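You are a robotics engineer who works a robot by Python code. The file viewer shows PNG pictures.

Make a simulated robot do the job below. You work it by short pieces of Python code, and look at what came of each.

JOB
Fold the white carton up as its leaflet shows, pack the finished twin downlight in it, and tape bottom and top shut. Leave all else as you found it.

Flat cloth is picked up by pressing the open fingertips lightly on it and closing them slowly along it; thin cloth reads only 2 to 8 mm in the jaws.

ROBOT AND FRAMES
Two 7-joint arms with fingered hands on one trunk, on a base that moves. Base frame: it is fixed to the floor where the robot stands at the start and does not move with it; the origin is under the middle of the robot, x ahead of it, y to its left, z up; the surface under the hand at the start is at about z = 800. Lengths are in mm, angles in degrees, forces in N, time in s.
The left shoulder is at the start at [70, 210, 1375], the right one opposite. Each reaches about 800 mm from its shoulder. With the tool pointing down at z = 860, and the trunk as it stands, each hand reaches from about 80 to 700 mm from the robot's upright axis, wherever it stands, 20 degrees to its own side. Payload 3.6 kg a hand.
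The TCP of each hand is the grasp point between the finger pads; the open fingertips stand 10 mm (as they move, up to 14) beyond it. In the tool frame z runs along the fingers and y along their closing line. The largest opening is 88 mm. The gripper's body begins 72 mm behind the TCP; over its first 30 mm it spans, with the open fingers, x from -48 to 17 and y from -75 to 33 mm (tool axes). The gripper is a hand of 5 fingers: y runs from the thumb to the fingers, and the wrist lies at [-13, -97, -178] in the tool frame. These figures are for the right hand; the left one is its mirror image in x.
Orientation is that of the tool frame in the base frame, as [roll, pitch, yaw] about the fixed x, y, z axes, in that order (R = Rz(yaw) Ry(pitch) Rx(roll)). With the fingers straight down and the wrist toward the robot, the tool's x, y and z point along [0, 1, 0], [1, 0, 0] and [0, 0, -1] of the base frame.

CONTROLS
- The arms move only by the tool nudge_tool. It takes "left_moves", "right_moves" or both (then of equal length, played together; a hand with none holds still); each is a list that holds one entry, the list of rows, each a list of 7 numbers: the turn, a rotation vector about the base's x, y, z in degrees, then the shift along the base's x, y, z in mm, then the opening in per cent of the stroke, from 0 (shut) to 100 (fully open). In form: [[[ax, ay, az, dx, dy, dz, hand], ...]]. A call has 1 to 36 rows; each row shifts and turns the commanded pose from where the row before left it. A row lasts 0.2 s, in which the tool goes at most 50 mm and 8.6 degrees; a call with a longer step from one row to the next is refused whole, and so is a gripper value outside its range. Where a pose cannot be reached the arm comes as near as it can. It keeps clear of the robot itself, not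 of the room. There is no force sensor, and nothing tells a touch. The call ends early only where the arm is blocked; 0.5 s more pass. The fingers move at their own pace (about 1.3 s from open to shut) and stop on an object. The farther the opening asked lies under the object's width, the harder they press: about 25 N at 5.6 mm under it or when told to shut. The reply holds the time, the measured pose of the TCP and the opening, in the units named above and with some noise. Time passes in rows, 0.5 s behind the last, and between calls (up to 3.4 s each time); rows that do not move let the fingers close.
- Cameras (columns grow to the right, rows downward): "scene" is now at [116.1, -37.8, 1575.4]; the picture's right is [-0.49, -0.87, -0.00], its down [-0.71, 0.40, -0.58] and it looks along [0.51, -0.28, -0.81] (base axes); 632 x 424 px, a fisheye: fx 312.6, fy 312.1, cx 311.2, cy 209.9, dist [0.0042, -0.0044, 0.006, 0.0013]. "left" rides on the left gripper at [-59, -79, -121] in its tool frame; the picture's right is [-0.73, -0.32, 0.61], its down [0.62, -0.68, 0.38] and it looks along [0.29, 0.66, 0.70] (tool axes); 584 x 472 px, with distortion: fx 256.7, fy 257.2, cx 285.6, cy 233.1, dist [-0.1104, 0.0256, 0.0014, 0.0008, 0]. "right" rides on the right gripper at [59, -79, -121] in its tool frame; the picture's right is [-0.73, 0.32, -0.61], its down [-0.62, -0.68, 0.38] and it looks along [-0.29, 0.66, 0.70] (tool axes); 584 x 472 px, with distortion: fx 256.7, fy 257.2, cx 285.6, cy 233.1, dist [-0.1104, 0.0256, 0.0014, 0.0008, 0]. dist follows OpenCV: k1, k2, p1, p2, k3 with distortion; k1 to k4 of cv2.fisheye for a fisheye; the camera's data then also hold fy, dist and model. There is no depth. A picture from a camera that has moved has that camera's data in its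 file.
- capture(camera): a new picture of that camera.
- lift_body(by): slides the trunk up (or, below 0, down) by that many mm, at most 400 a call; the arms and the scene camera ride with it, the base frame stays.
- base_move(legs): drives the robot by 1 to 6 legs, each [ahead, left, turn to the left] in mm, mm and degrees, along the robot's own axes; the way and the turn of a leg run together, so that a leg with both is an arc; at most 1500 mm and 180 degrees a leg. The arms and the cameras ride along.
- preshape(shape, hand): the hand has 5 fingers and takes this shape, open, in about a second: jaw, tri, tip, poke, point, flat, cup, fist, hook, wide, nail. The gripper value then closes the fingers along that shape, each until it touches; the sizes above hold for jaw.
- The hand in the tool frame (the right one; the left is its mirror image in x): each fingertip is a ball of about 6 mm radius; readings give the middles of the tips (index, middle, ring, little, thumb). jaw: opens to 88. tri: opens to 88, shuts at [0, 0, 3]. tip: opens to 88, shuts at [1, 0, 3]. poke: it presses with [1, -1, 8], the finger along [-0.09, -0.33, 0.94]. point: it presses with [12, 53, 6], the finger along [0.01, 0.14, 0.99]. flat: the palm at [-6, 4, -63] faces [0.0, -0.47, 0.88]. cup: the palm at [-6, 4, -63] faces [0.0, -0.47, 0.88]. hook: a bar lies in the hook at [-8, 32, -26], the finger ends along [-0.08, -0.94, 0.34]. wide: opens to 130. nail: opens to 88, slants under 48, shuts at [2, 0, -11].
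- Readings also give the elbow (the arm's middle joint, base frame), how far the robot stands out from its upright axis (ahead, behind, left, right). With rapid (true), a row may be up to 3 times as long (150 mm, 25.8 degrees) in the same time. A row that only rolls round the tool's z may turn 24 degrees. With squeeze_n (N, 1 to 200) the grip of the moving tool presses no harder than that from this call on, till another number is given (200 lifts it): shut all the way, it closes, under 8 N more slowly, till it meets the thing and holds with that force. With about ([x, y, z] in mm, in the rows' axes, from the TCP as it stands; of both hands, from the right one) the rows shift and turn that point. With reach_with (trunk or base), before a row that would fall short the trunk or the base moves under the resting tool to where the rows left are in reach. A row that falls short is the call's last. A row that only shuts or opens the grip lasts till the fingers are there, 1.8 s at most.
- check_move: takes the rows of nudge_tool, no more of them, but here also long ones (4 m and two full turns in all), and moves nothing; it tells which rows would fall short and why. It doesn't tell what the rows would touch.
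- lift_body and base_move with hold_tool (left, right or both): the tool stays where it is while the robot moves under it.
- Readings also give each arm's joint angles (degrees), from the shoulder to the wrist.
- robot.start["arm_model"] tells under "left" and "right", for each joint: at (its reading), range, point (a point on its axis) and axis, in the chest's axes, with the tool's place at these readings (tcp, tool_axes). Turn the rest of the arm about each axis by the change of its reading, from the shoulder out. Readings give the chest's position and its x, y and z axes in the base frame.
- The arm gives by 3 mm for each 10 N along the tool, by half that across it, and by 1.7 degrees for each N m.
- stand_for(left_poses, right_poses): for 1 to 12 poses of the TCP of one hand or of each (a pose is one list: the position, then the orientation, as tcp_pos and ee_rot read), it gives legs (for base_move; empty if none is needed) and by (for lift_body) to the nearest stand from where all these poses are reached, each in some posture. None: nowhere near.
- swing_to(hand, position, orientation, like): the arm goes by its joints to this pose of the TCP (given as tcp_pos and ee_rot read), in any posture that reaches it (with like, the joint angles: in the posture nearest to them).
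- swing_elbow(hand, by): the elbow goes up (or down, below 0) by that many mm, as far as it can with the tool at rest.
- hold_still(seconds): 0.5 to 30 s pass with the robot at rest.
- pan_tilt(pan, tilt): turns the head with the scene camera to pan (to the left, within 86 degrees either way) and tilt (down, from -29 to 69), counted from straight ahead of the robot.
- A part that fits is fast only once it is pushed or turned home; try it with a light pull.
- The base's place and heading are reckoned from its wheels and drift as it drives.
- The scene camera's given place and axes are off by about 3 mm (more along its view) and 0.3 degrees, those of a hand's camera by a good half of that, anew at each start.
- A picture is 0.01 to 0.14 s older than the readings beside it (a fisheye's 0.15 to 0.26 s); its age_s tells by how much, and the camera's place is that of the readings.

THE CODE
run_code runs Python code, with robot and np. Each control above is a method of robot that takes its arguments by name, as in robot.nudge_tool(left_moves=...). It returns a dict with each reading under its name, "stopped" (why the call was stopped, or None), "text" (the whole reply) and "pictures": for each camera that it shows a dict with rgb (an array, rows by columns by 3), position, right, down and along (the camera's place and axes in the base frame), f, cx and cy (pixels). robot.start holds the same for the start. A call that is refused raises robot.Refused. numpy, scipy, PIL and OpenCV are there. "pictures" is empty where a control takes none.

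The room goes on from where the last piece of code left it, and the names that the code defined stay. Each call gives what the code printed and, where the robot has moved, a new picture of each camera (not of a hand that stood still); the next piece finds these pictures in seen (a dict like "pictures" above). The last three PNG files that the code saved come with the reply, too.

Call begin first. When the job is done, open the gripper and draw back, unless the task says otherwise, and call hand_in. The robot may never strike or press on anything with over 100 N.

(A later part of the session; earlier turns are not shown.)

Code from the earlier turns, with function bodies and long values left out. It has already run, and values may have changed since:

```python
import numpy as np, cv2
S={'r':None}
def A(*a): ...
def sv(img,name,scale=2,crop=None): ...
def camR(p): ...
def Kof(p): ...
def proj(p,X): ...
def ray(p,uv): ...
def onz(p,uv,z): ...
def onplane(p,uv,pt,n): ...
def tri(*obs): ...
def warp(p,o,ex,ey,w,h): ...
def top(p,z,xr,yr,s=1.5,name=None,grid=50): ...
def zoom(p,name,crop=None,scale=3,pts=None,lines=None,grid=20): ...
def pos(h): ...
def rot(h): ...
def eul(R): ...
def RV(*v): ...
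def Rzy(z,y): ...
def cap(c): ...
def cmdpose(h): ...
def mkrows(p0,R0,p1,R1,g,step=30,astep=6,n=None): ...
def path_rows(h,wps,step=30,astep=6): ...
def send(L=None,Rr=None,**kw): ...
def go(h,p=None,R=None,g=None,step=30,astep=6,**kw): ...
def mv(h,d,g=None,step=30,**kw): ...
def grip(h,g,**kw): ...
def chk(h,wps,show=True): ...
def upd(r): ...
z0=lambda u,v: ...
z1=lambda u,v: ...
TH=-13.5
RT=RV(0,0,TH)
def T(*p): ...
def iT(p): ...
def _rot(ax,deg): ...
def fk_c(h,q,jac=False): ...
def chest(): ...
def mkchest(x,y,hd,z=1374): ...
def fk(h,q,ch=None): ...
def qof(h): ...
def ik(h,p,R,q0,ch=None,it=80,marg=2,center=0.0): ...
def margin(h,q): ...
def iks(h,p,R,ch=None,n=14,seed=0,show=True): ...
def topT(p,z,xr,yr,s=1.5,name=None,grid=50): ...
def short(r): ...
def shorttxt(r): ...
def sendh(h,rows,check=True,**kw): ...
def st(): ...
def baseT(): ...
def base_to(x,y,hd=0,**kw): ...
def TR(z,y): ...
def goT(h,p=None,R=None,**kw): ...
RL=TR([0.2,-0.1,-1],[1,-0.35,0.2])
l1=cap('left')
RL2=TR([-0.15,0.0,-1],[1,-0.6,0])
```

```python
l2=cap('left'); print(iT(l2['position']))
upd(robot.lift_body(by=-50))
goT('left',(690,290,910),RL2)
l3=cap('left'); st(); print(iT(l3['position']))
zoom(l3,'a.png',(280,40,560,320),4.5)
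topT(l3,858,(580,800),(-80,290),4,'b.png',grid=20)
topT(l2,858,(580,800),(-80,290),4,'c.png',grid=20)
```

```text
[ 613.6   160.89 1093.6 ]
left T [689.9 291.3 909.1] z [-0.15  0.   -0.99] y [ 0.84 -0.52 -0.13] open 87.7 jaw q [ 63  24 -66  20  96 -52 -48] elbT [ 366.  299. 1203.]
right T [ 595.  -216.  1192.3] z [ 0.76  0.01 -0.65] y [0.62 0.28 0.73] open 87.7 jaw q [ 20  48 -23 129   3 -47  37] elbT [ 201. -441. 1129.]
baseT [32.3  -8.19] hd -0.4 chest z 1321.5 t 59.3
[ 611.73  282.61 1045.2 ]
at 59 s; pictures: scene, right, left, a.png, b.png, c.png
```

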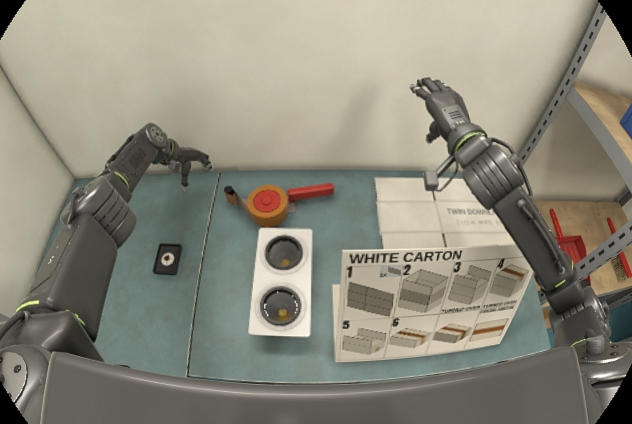

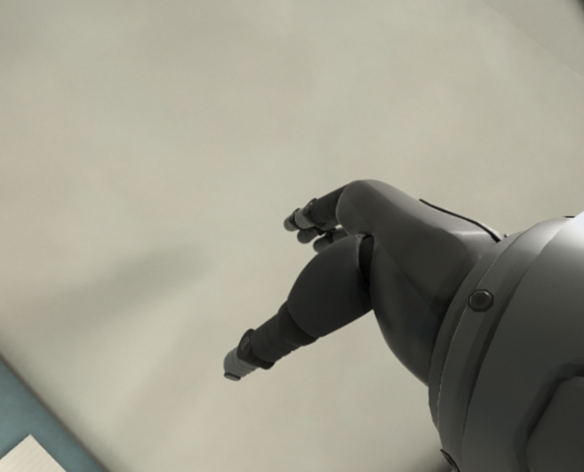

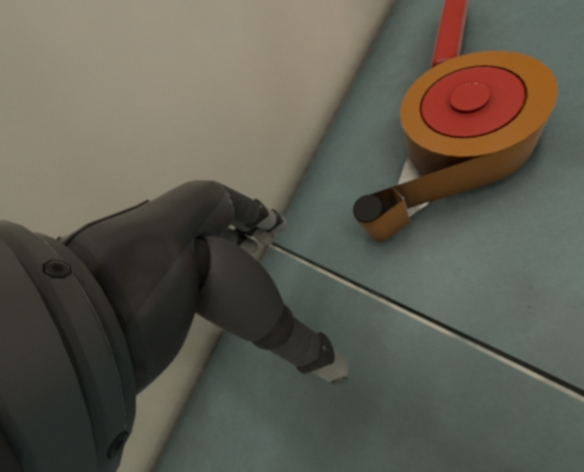

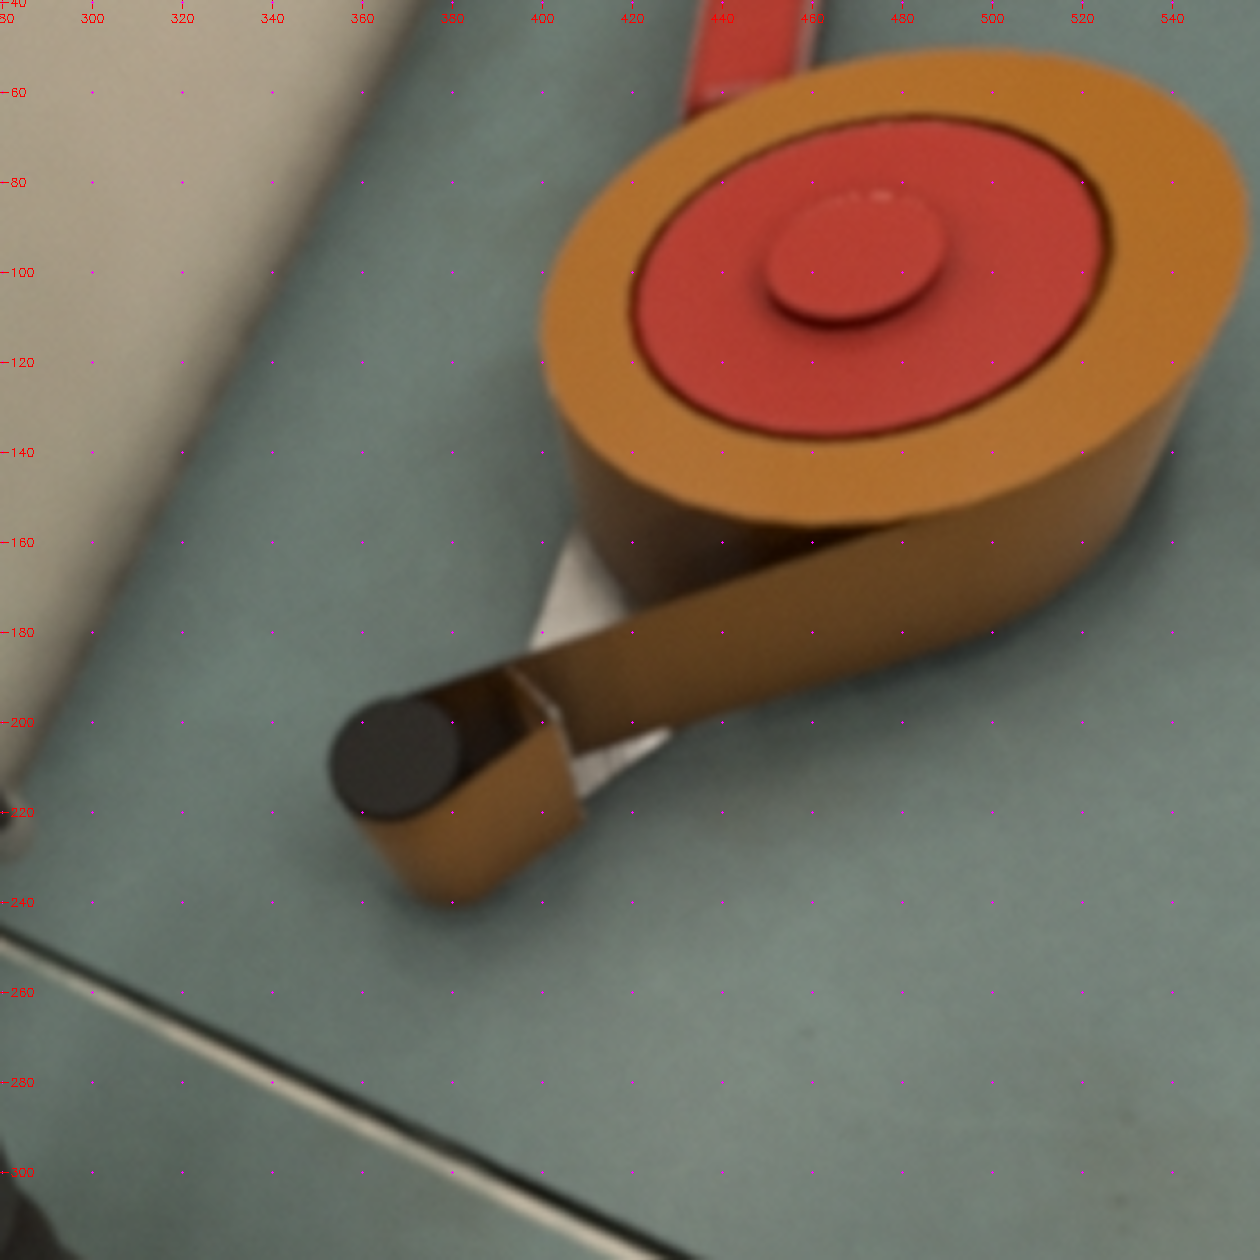

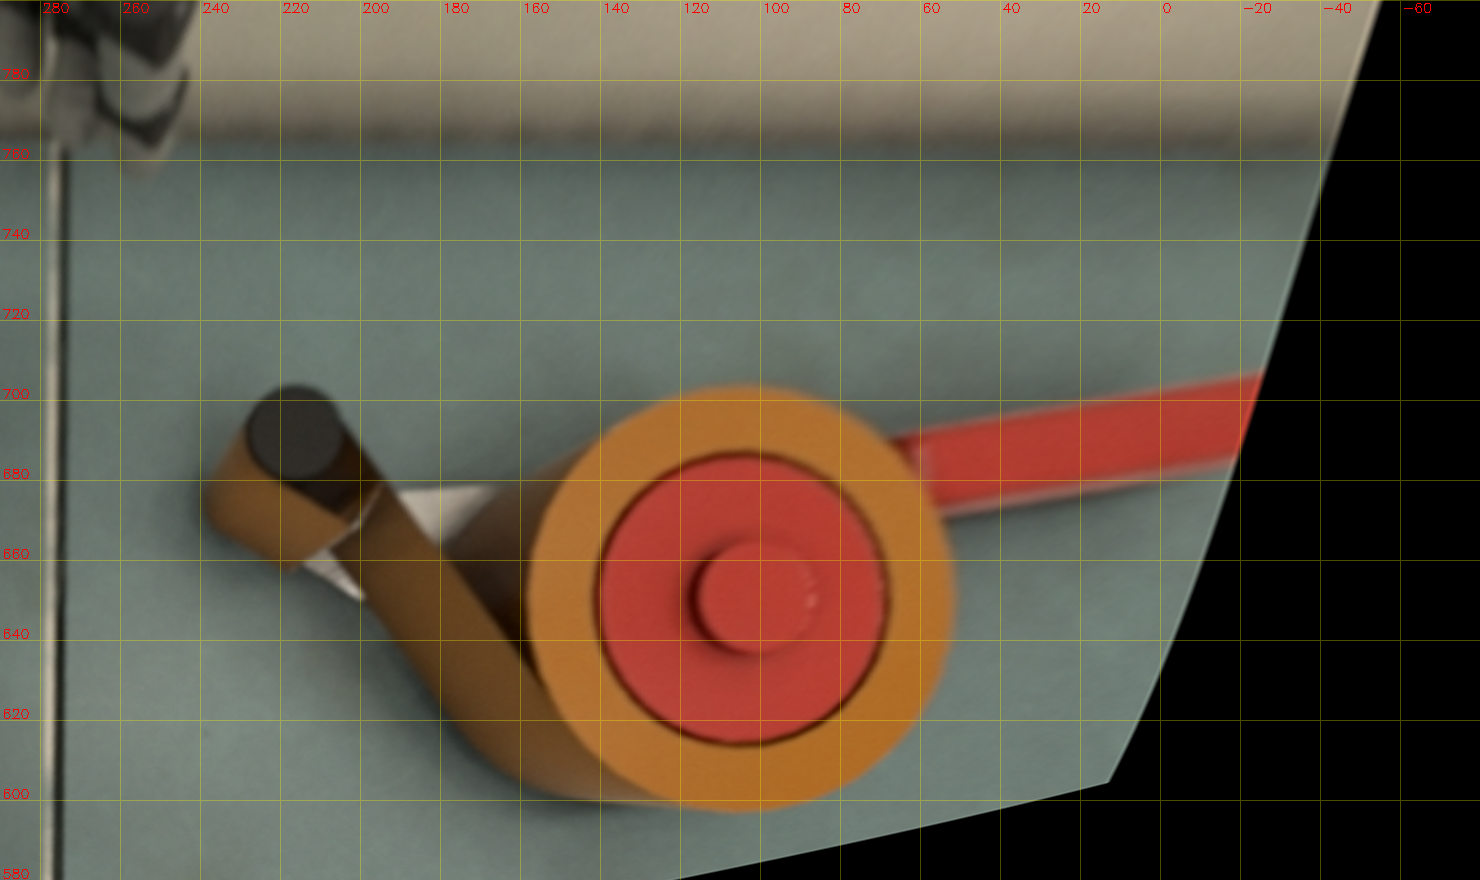

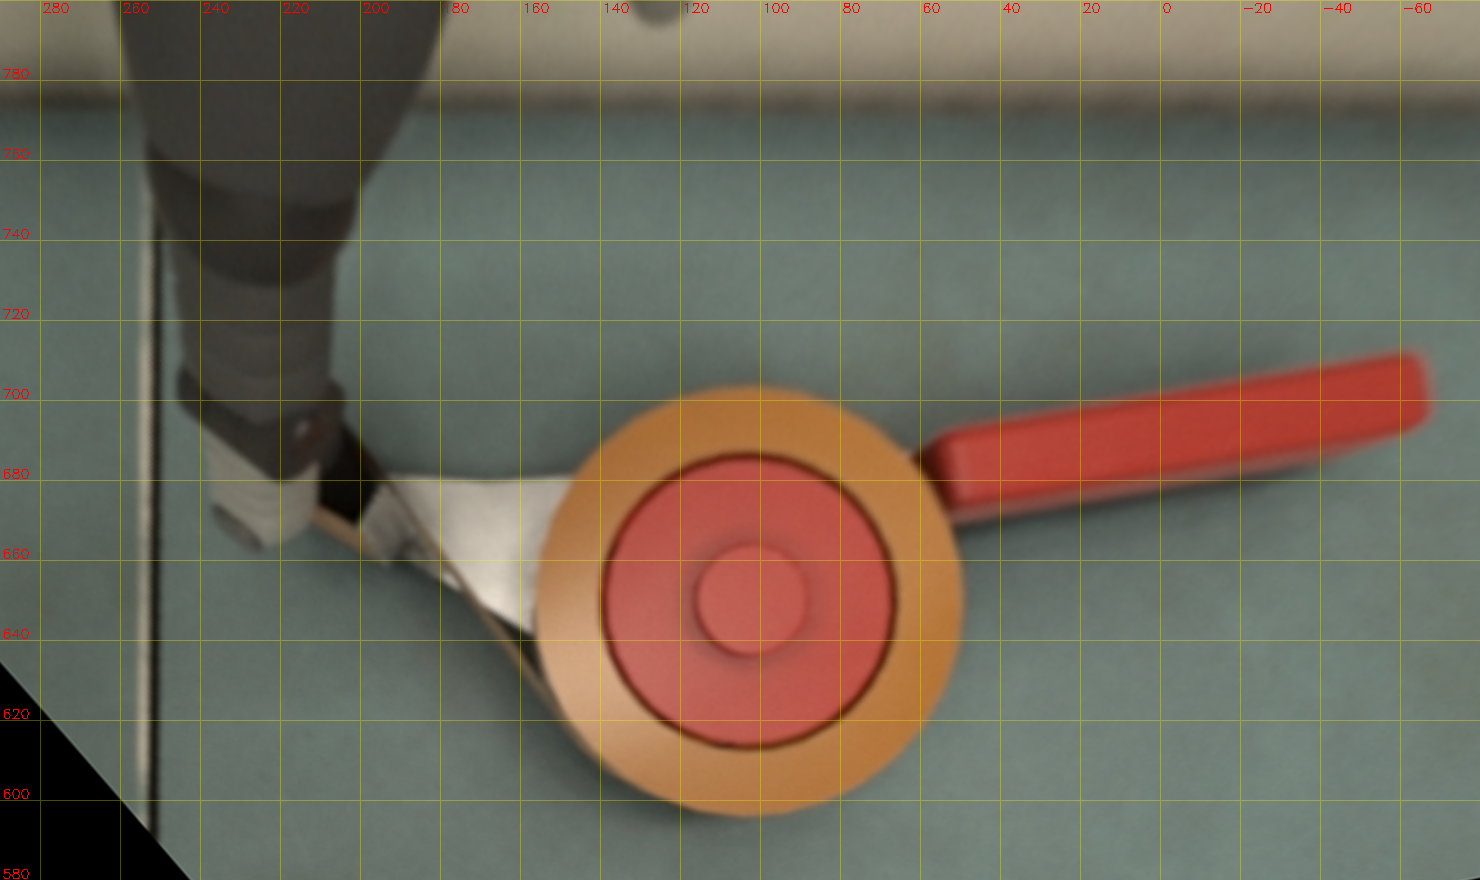

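```python
RL3=TR([0,-0.1,-1],[0.5,-1,0])
goT('left',(600,230,1000),RL3)
goT('left',(520,130,960),RL3)
l4=cap('left'); print(iT(l4['position'])); st()
zoom(l4,'a.png',None,2.4)
```

```text
[ 431.43  185.44 1077.2 ]
left T [518.7 130.  960.6] z [-0.   -0.1  -0.99] y [ 0.45 -0.89  0.09] open 87.7 jaw q [ 49  52 -71 100  84 -41 -27] elbT [ 267.  428. 1195.]
right T [ 594.4 -216.8 1192.3] z [ 0.76  0.01 -0.65] y [0.62 0.28 0.73] open 87.7 jaw q [ 20  48 -23 129   3 -47  37] elbT [ 201. -438. 1132.]
baseT [32.3  -8.19] hd -0.4 chest z 1321.0 t 63.3
at 63 s; pictures: scene, left, a.png
```

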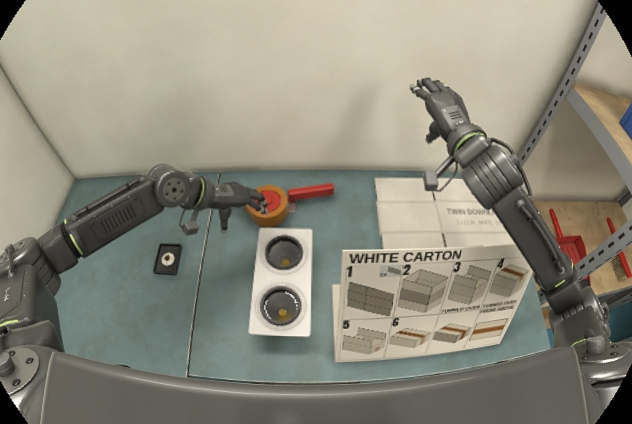

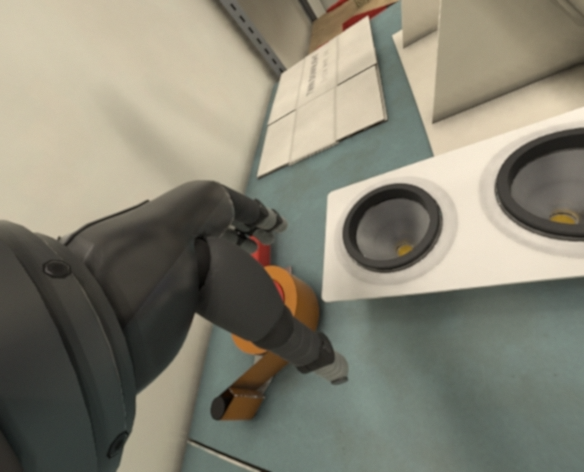

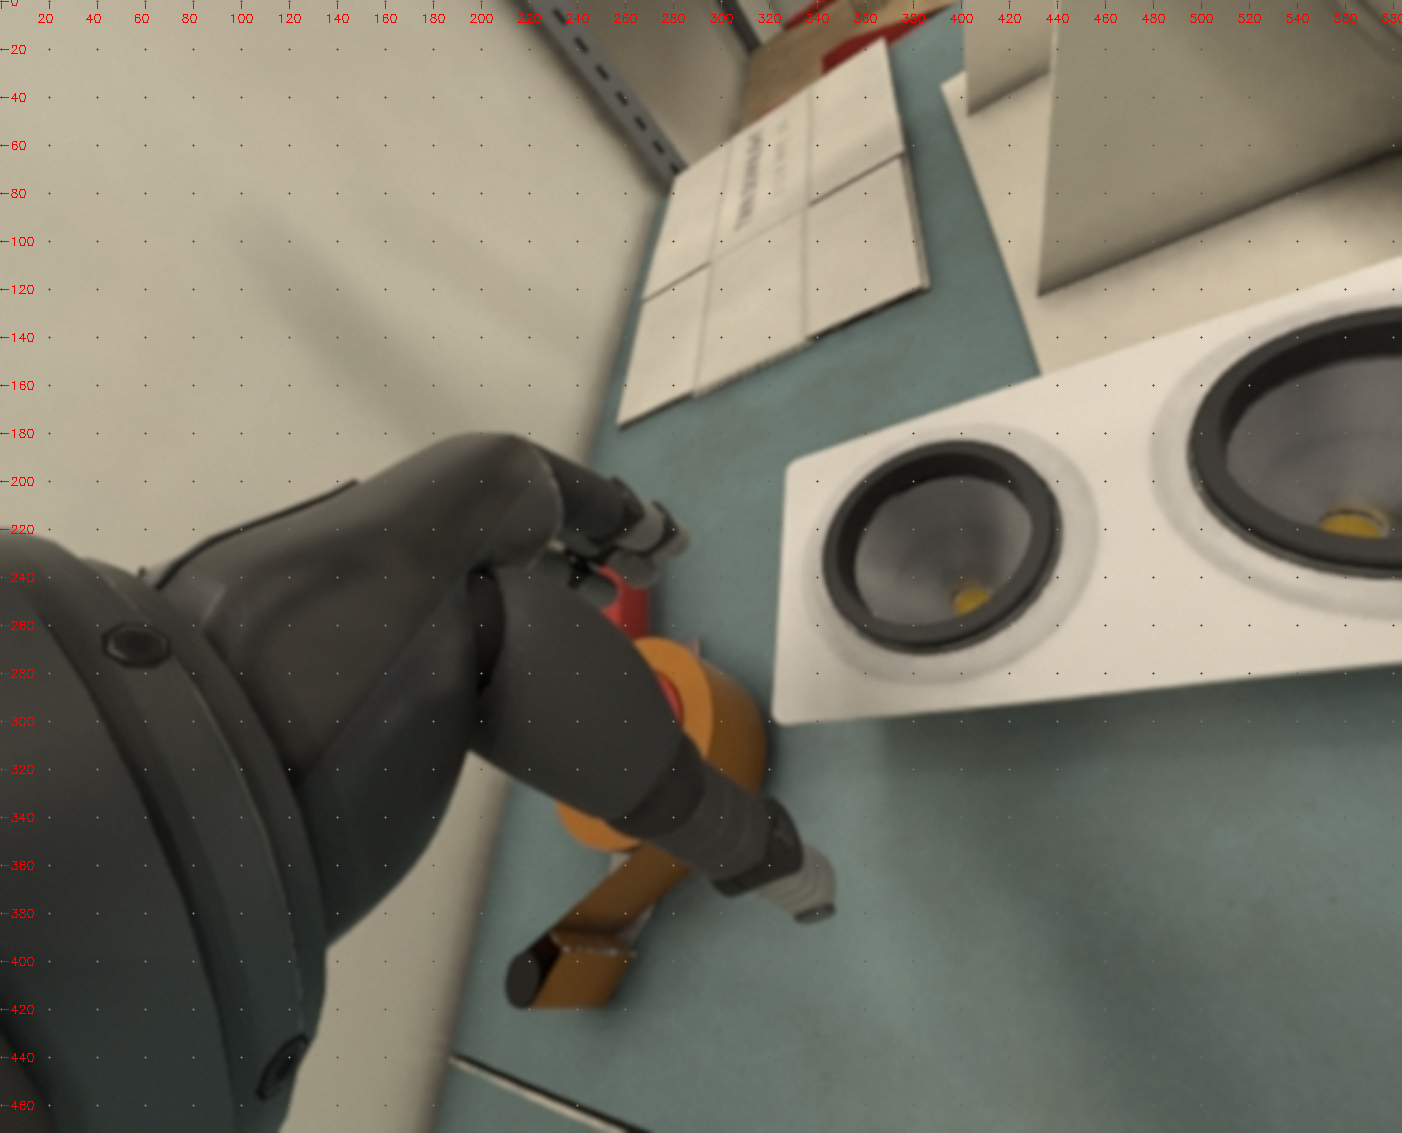

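```python
RL4=TR([0,-0.25,-1],[0.6,-1,0])
goT('left',(600,-20,950),RL4)
goT('left',(620,-150,870),RL4)
l5=cap('left'); print(iT(l5['position'])); st()
zoom(l5,'a.png',(200,0,584,330),3.8)
topT(l5,807,(420,820),(-700,-150),2.7,'b.png',grid=20)
```

```text
left pos err [ 2.25  0.21 -2.8 ]
Traceback (most recent call last):
  File "code20", line 4, in <module>
    goT('left',(620,-150,870),RL4)
    ~~~^^^^^^^^^^^^^^^^^^^^^^^^^^^
  File "code16", line 3, in goT
    def goT(h,p=None,R=None,**kw): return go(h,None if p is None else T(*p),R,**kw)
                                          ~~^^^^^^^^^^^^^^^^^^^^^^^^^^^^^^^^^^^^^^^
RuntimeError: NOT MOVED left hand would fall short: row 6 (row 6: the arm is stretched; short by 3.0 mm and 0.0 degrees; the last pose is in reach with the trunk moved by -150.0 mm; with reach_with the robot looks for a place from which the rows are in reach)
at 66 s; pictures: scene, left
```

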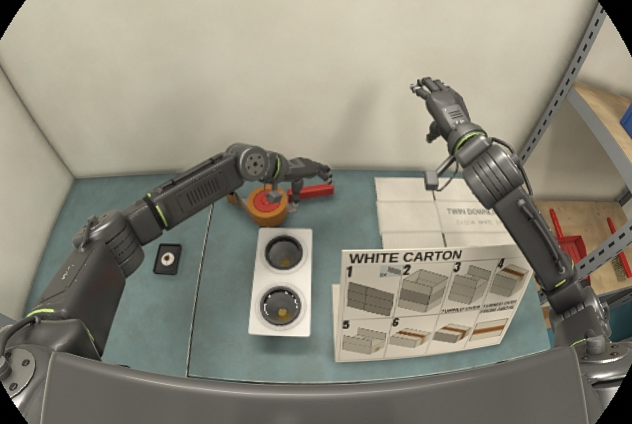

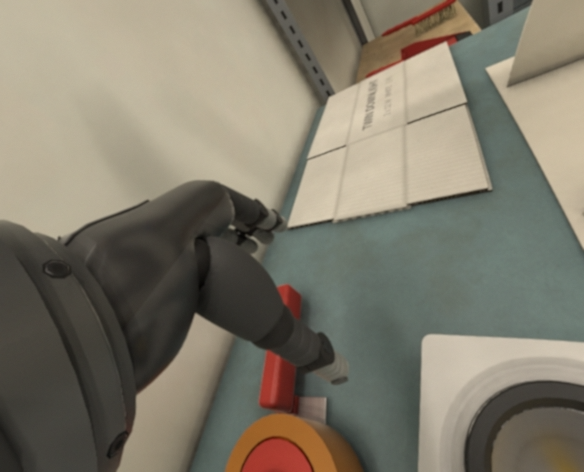

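```python
l5=cap('left')
goT('left',(570,-150,870),RL4)
l6=cap('left'); print(iT(l6['position'])); st()
zoom(l6,'a.png',(200,0,584,400),3.4)
topT(l6,807,(420,820),(-700,-150),2.7,'b.png',grid=20)
```

```text
[476.9  -85.33 980.8 ]
left T [ 569.2 -150.3  872.3] z [ 0.01 -0.24 -0.97] y [ 0.52 -0.82  0.21] open 87.7 jaw q [ 49   2 -77  52  74 -27 -21] elbT [ 335.  184. 1123.]
right T [ 594.1 -217.2 1192.5] z [ 0.76  0.01 -0.65] y [0.62 0.28 0.73] open 87.7 jaw q [ 20  48 -23 129   3 -47  37] elbT [ 201. -442. 1131.]
baseT [32.3  -8.19] hd -0.4 chest z 1320.8 t 67.8
at 68 s; pictures: scene, left, a.png, b.png
```

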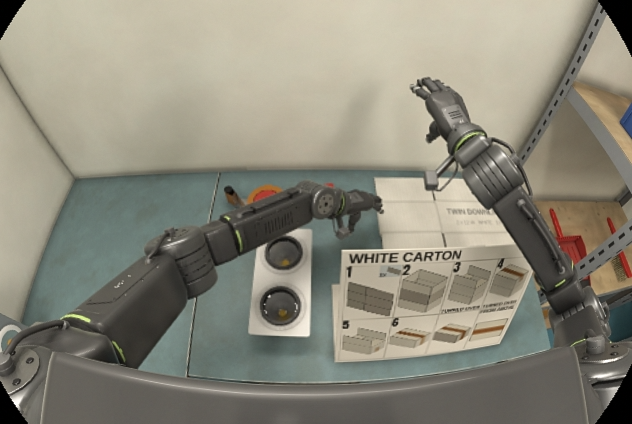

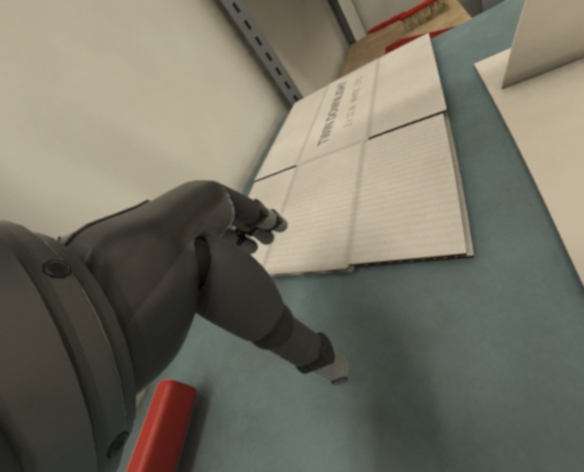

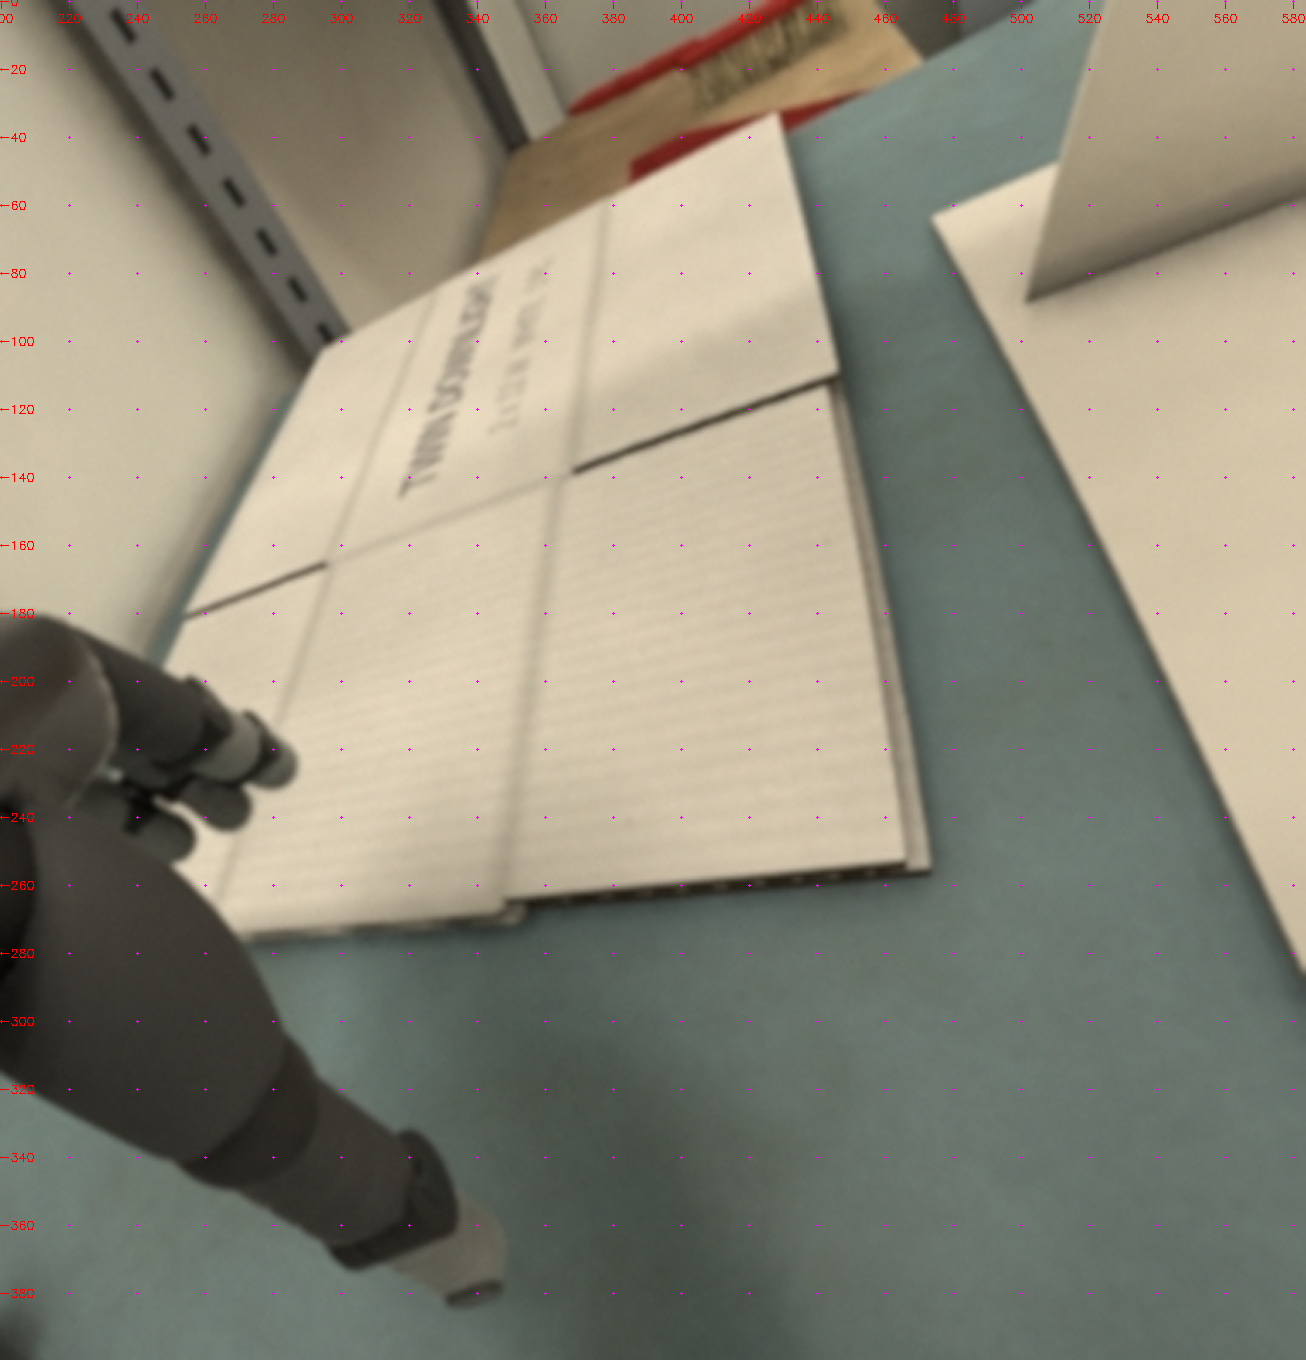

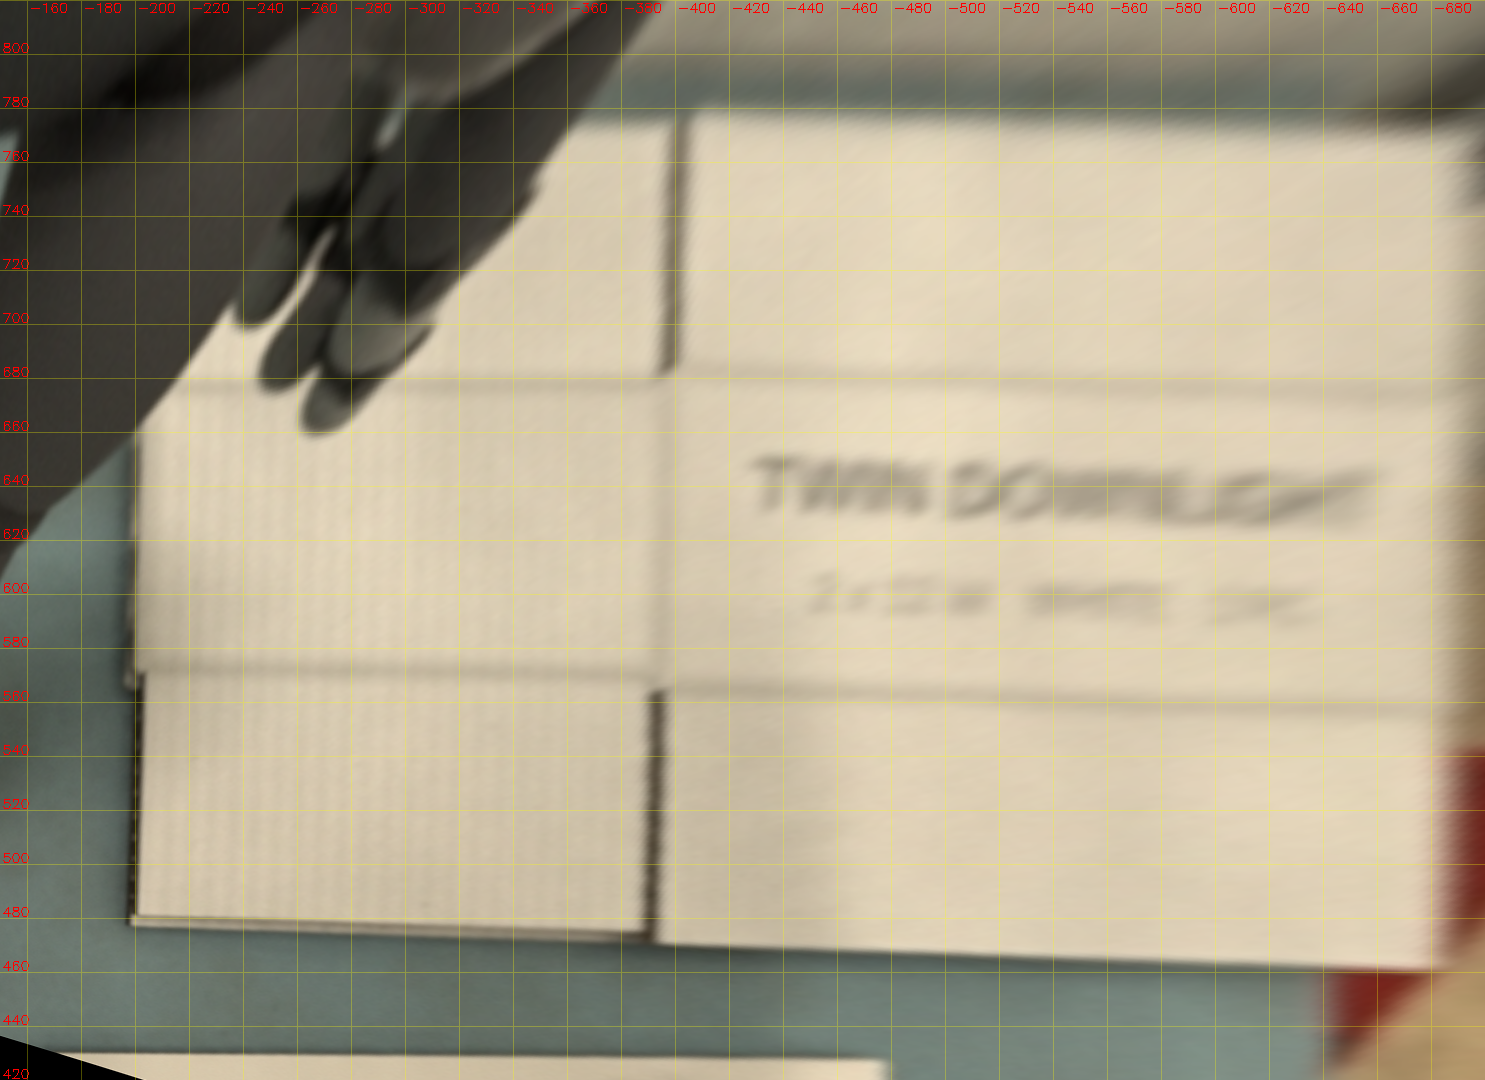

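```python
zoom(l5,'a.png',(270,20,520,240),5.5,grid=10)
zoom(l6,'b.png',(240,20,490,280),5,grid=10)
```

```text
at 68 s; pictures: a.png, b.png
```

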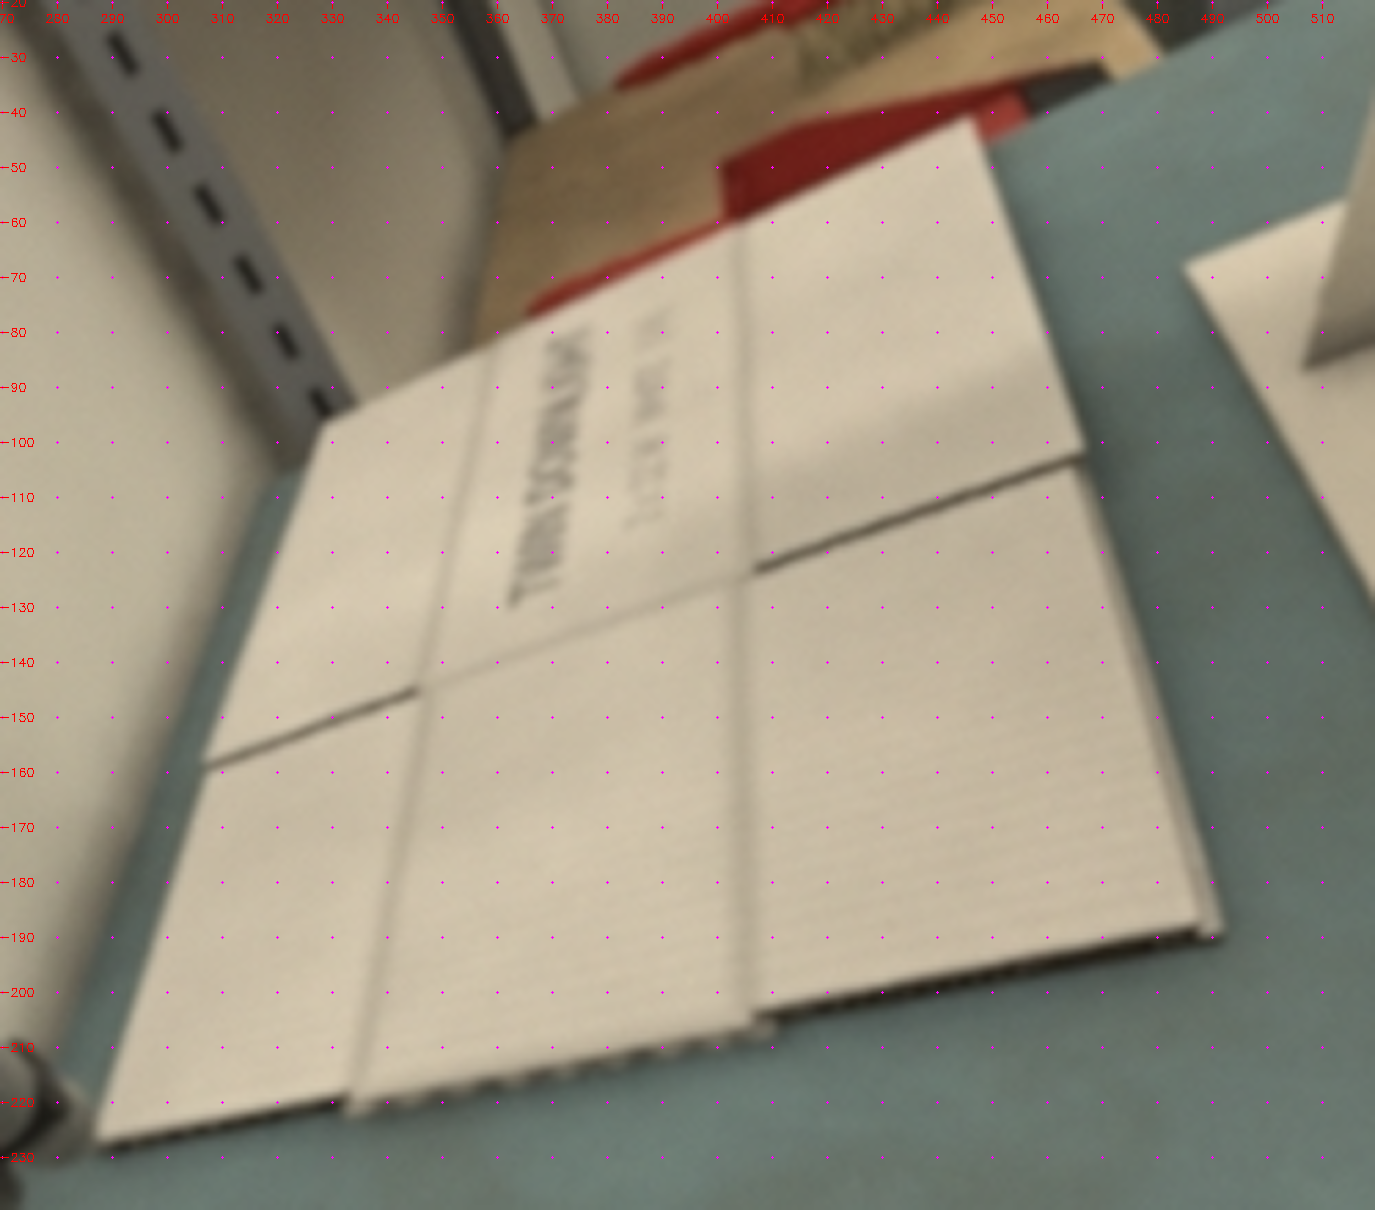

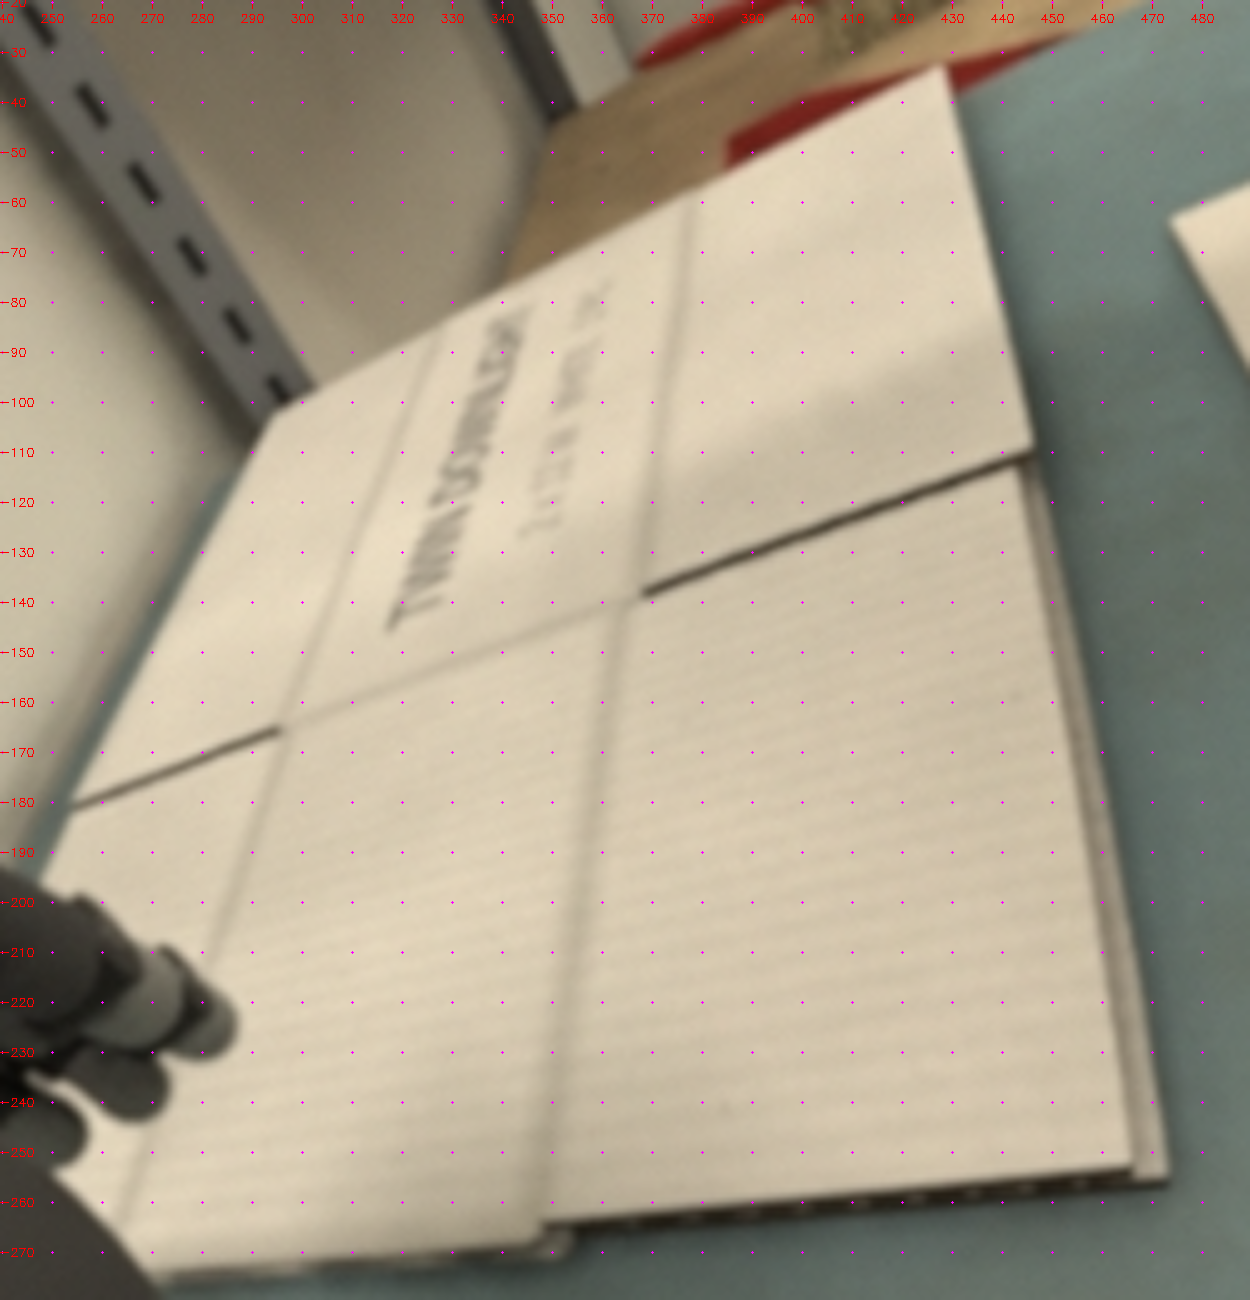

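```python
def triT(n,*obs):
    X,e=tri(*obs);print(n,iT(X).round(1),e.round(1));return iT(X)
for n,a,b in [('FL top',(487.5,187.5),(466,252.5)),('FL low',(492,188.5),(473.3,255)),('slot front',(466.7,101.7),(446.3,109)),('slot in',(406.8,123),(368.3,138.2)),('slot2 in',(345.5,145),(296,165.5)),('slot2 end',(306.7,159),(253.5,181)),('FR',(446,40.5),(428.5,32.2)),('BR',(328.5,96.5),(294.5,102)),('foot',(484.8,68),(473.5,63.5))]:
    triT(n,(l5,a),(l6,b))
s3=cap('scene'); zoom(s3,'a.png',(360,160,560,280),7,grid=10)
```

```text
FL top [ 481.5 -197.2  812.6] [0.3 0.3]
FL low [ 477.6 -195.3  811.6] [0.3 0.3]
slot front [ 470.9 -379.5  815.2] [0.6 0.6]
slot in [ 560.  -380.2  815.4] [0.9 0.9]
slot2 in [ 673.2 -384.6  814.9] [1. 1.]
slot2 end [ 759.7 -384.5  818. ] [0.6 0.6]
FR [ 459.6 -677.7  808.6] [0.8 0.8]
BR [ 753.5 -663.4  817.6] [0.8 0.8]
foot [ 424.4 -498.2  797.9] [0.6 0.6]
at 68 s; pictures: a.png
```

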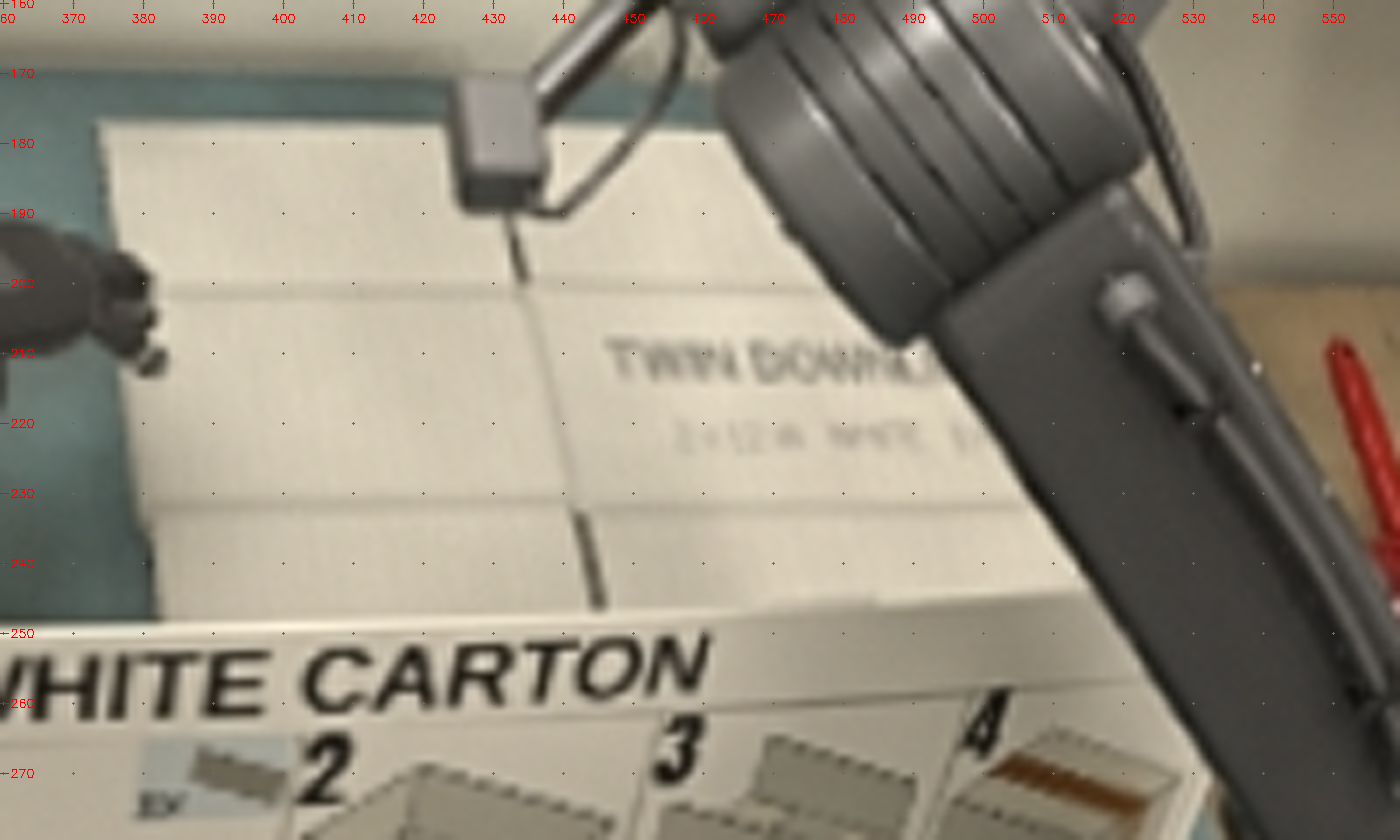

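```python
goT('left',(580,-60,950),RL4)
goT('left',(560,120,980),RL3)
goT('left',(470,130,960),RL3)
d1=cap('left'); print(iT(d1['position']))
goT('left',(480,270,940),TR([0,-0.3,-1],[0.3,-1,0]))
d2=cap('left'); print(iT(d2['position'])); st()
zoom(d1,'a.png',(250,60,584,400),3.6)
zoom(d2,'b.png',(250,0,584,340),3.6)
```

```text
left pos err [ 1.06 -1.25 -3.  ]
[ 379.8   186.31 1078.1 ]
[ 401.86  360.88 1040.9 ]
left T [480.  268.5 941.1] z [-0.01 -0.29 -0.96] y [ 0.3  -0.91  0.28] open 87.7 jaw q [ 35  66 -60  85 131 -52 -86] elbT [ 201.  467. 1205.]
right T [ 594.9 -215.7 1192.4] z [ 0.76  0.01 -0.65] y [0.62 0.28 0.73] open 87.7 jaw q [ 21  48 -23 129   4 -47  37] elbT [ 199. -441. 1130.]
baseT [32.3  -8.19] hd -0.4 chest z 1319.2 t 74.7
at 75 s; pictures: scene, left, a.png, b.png
```

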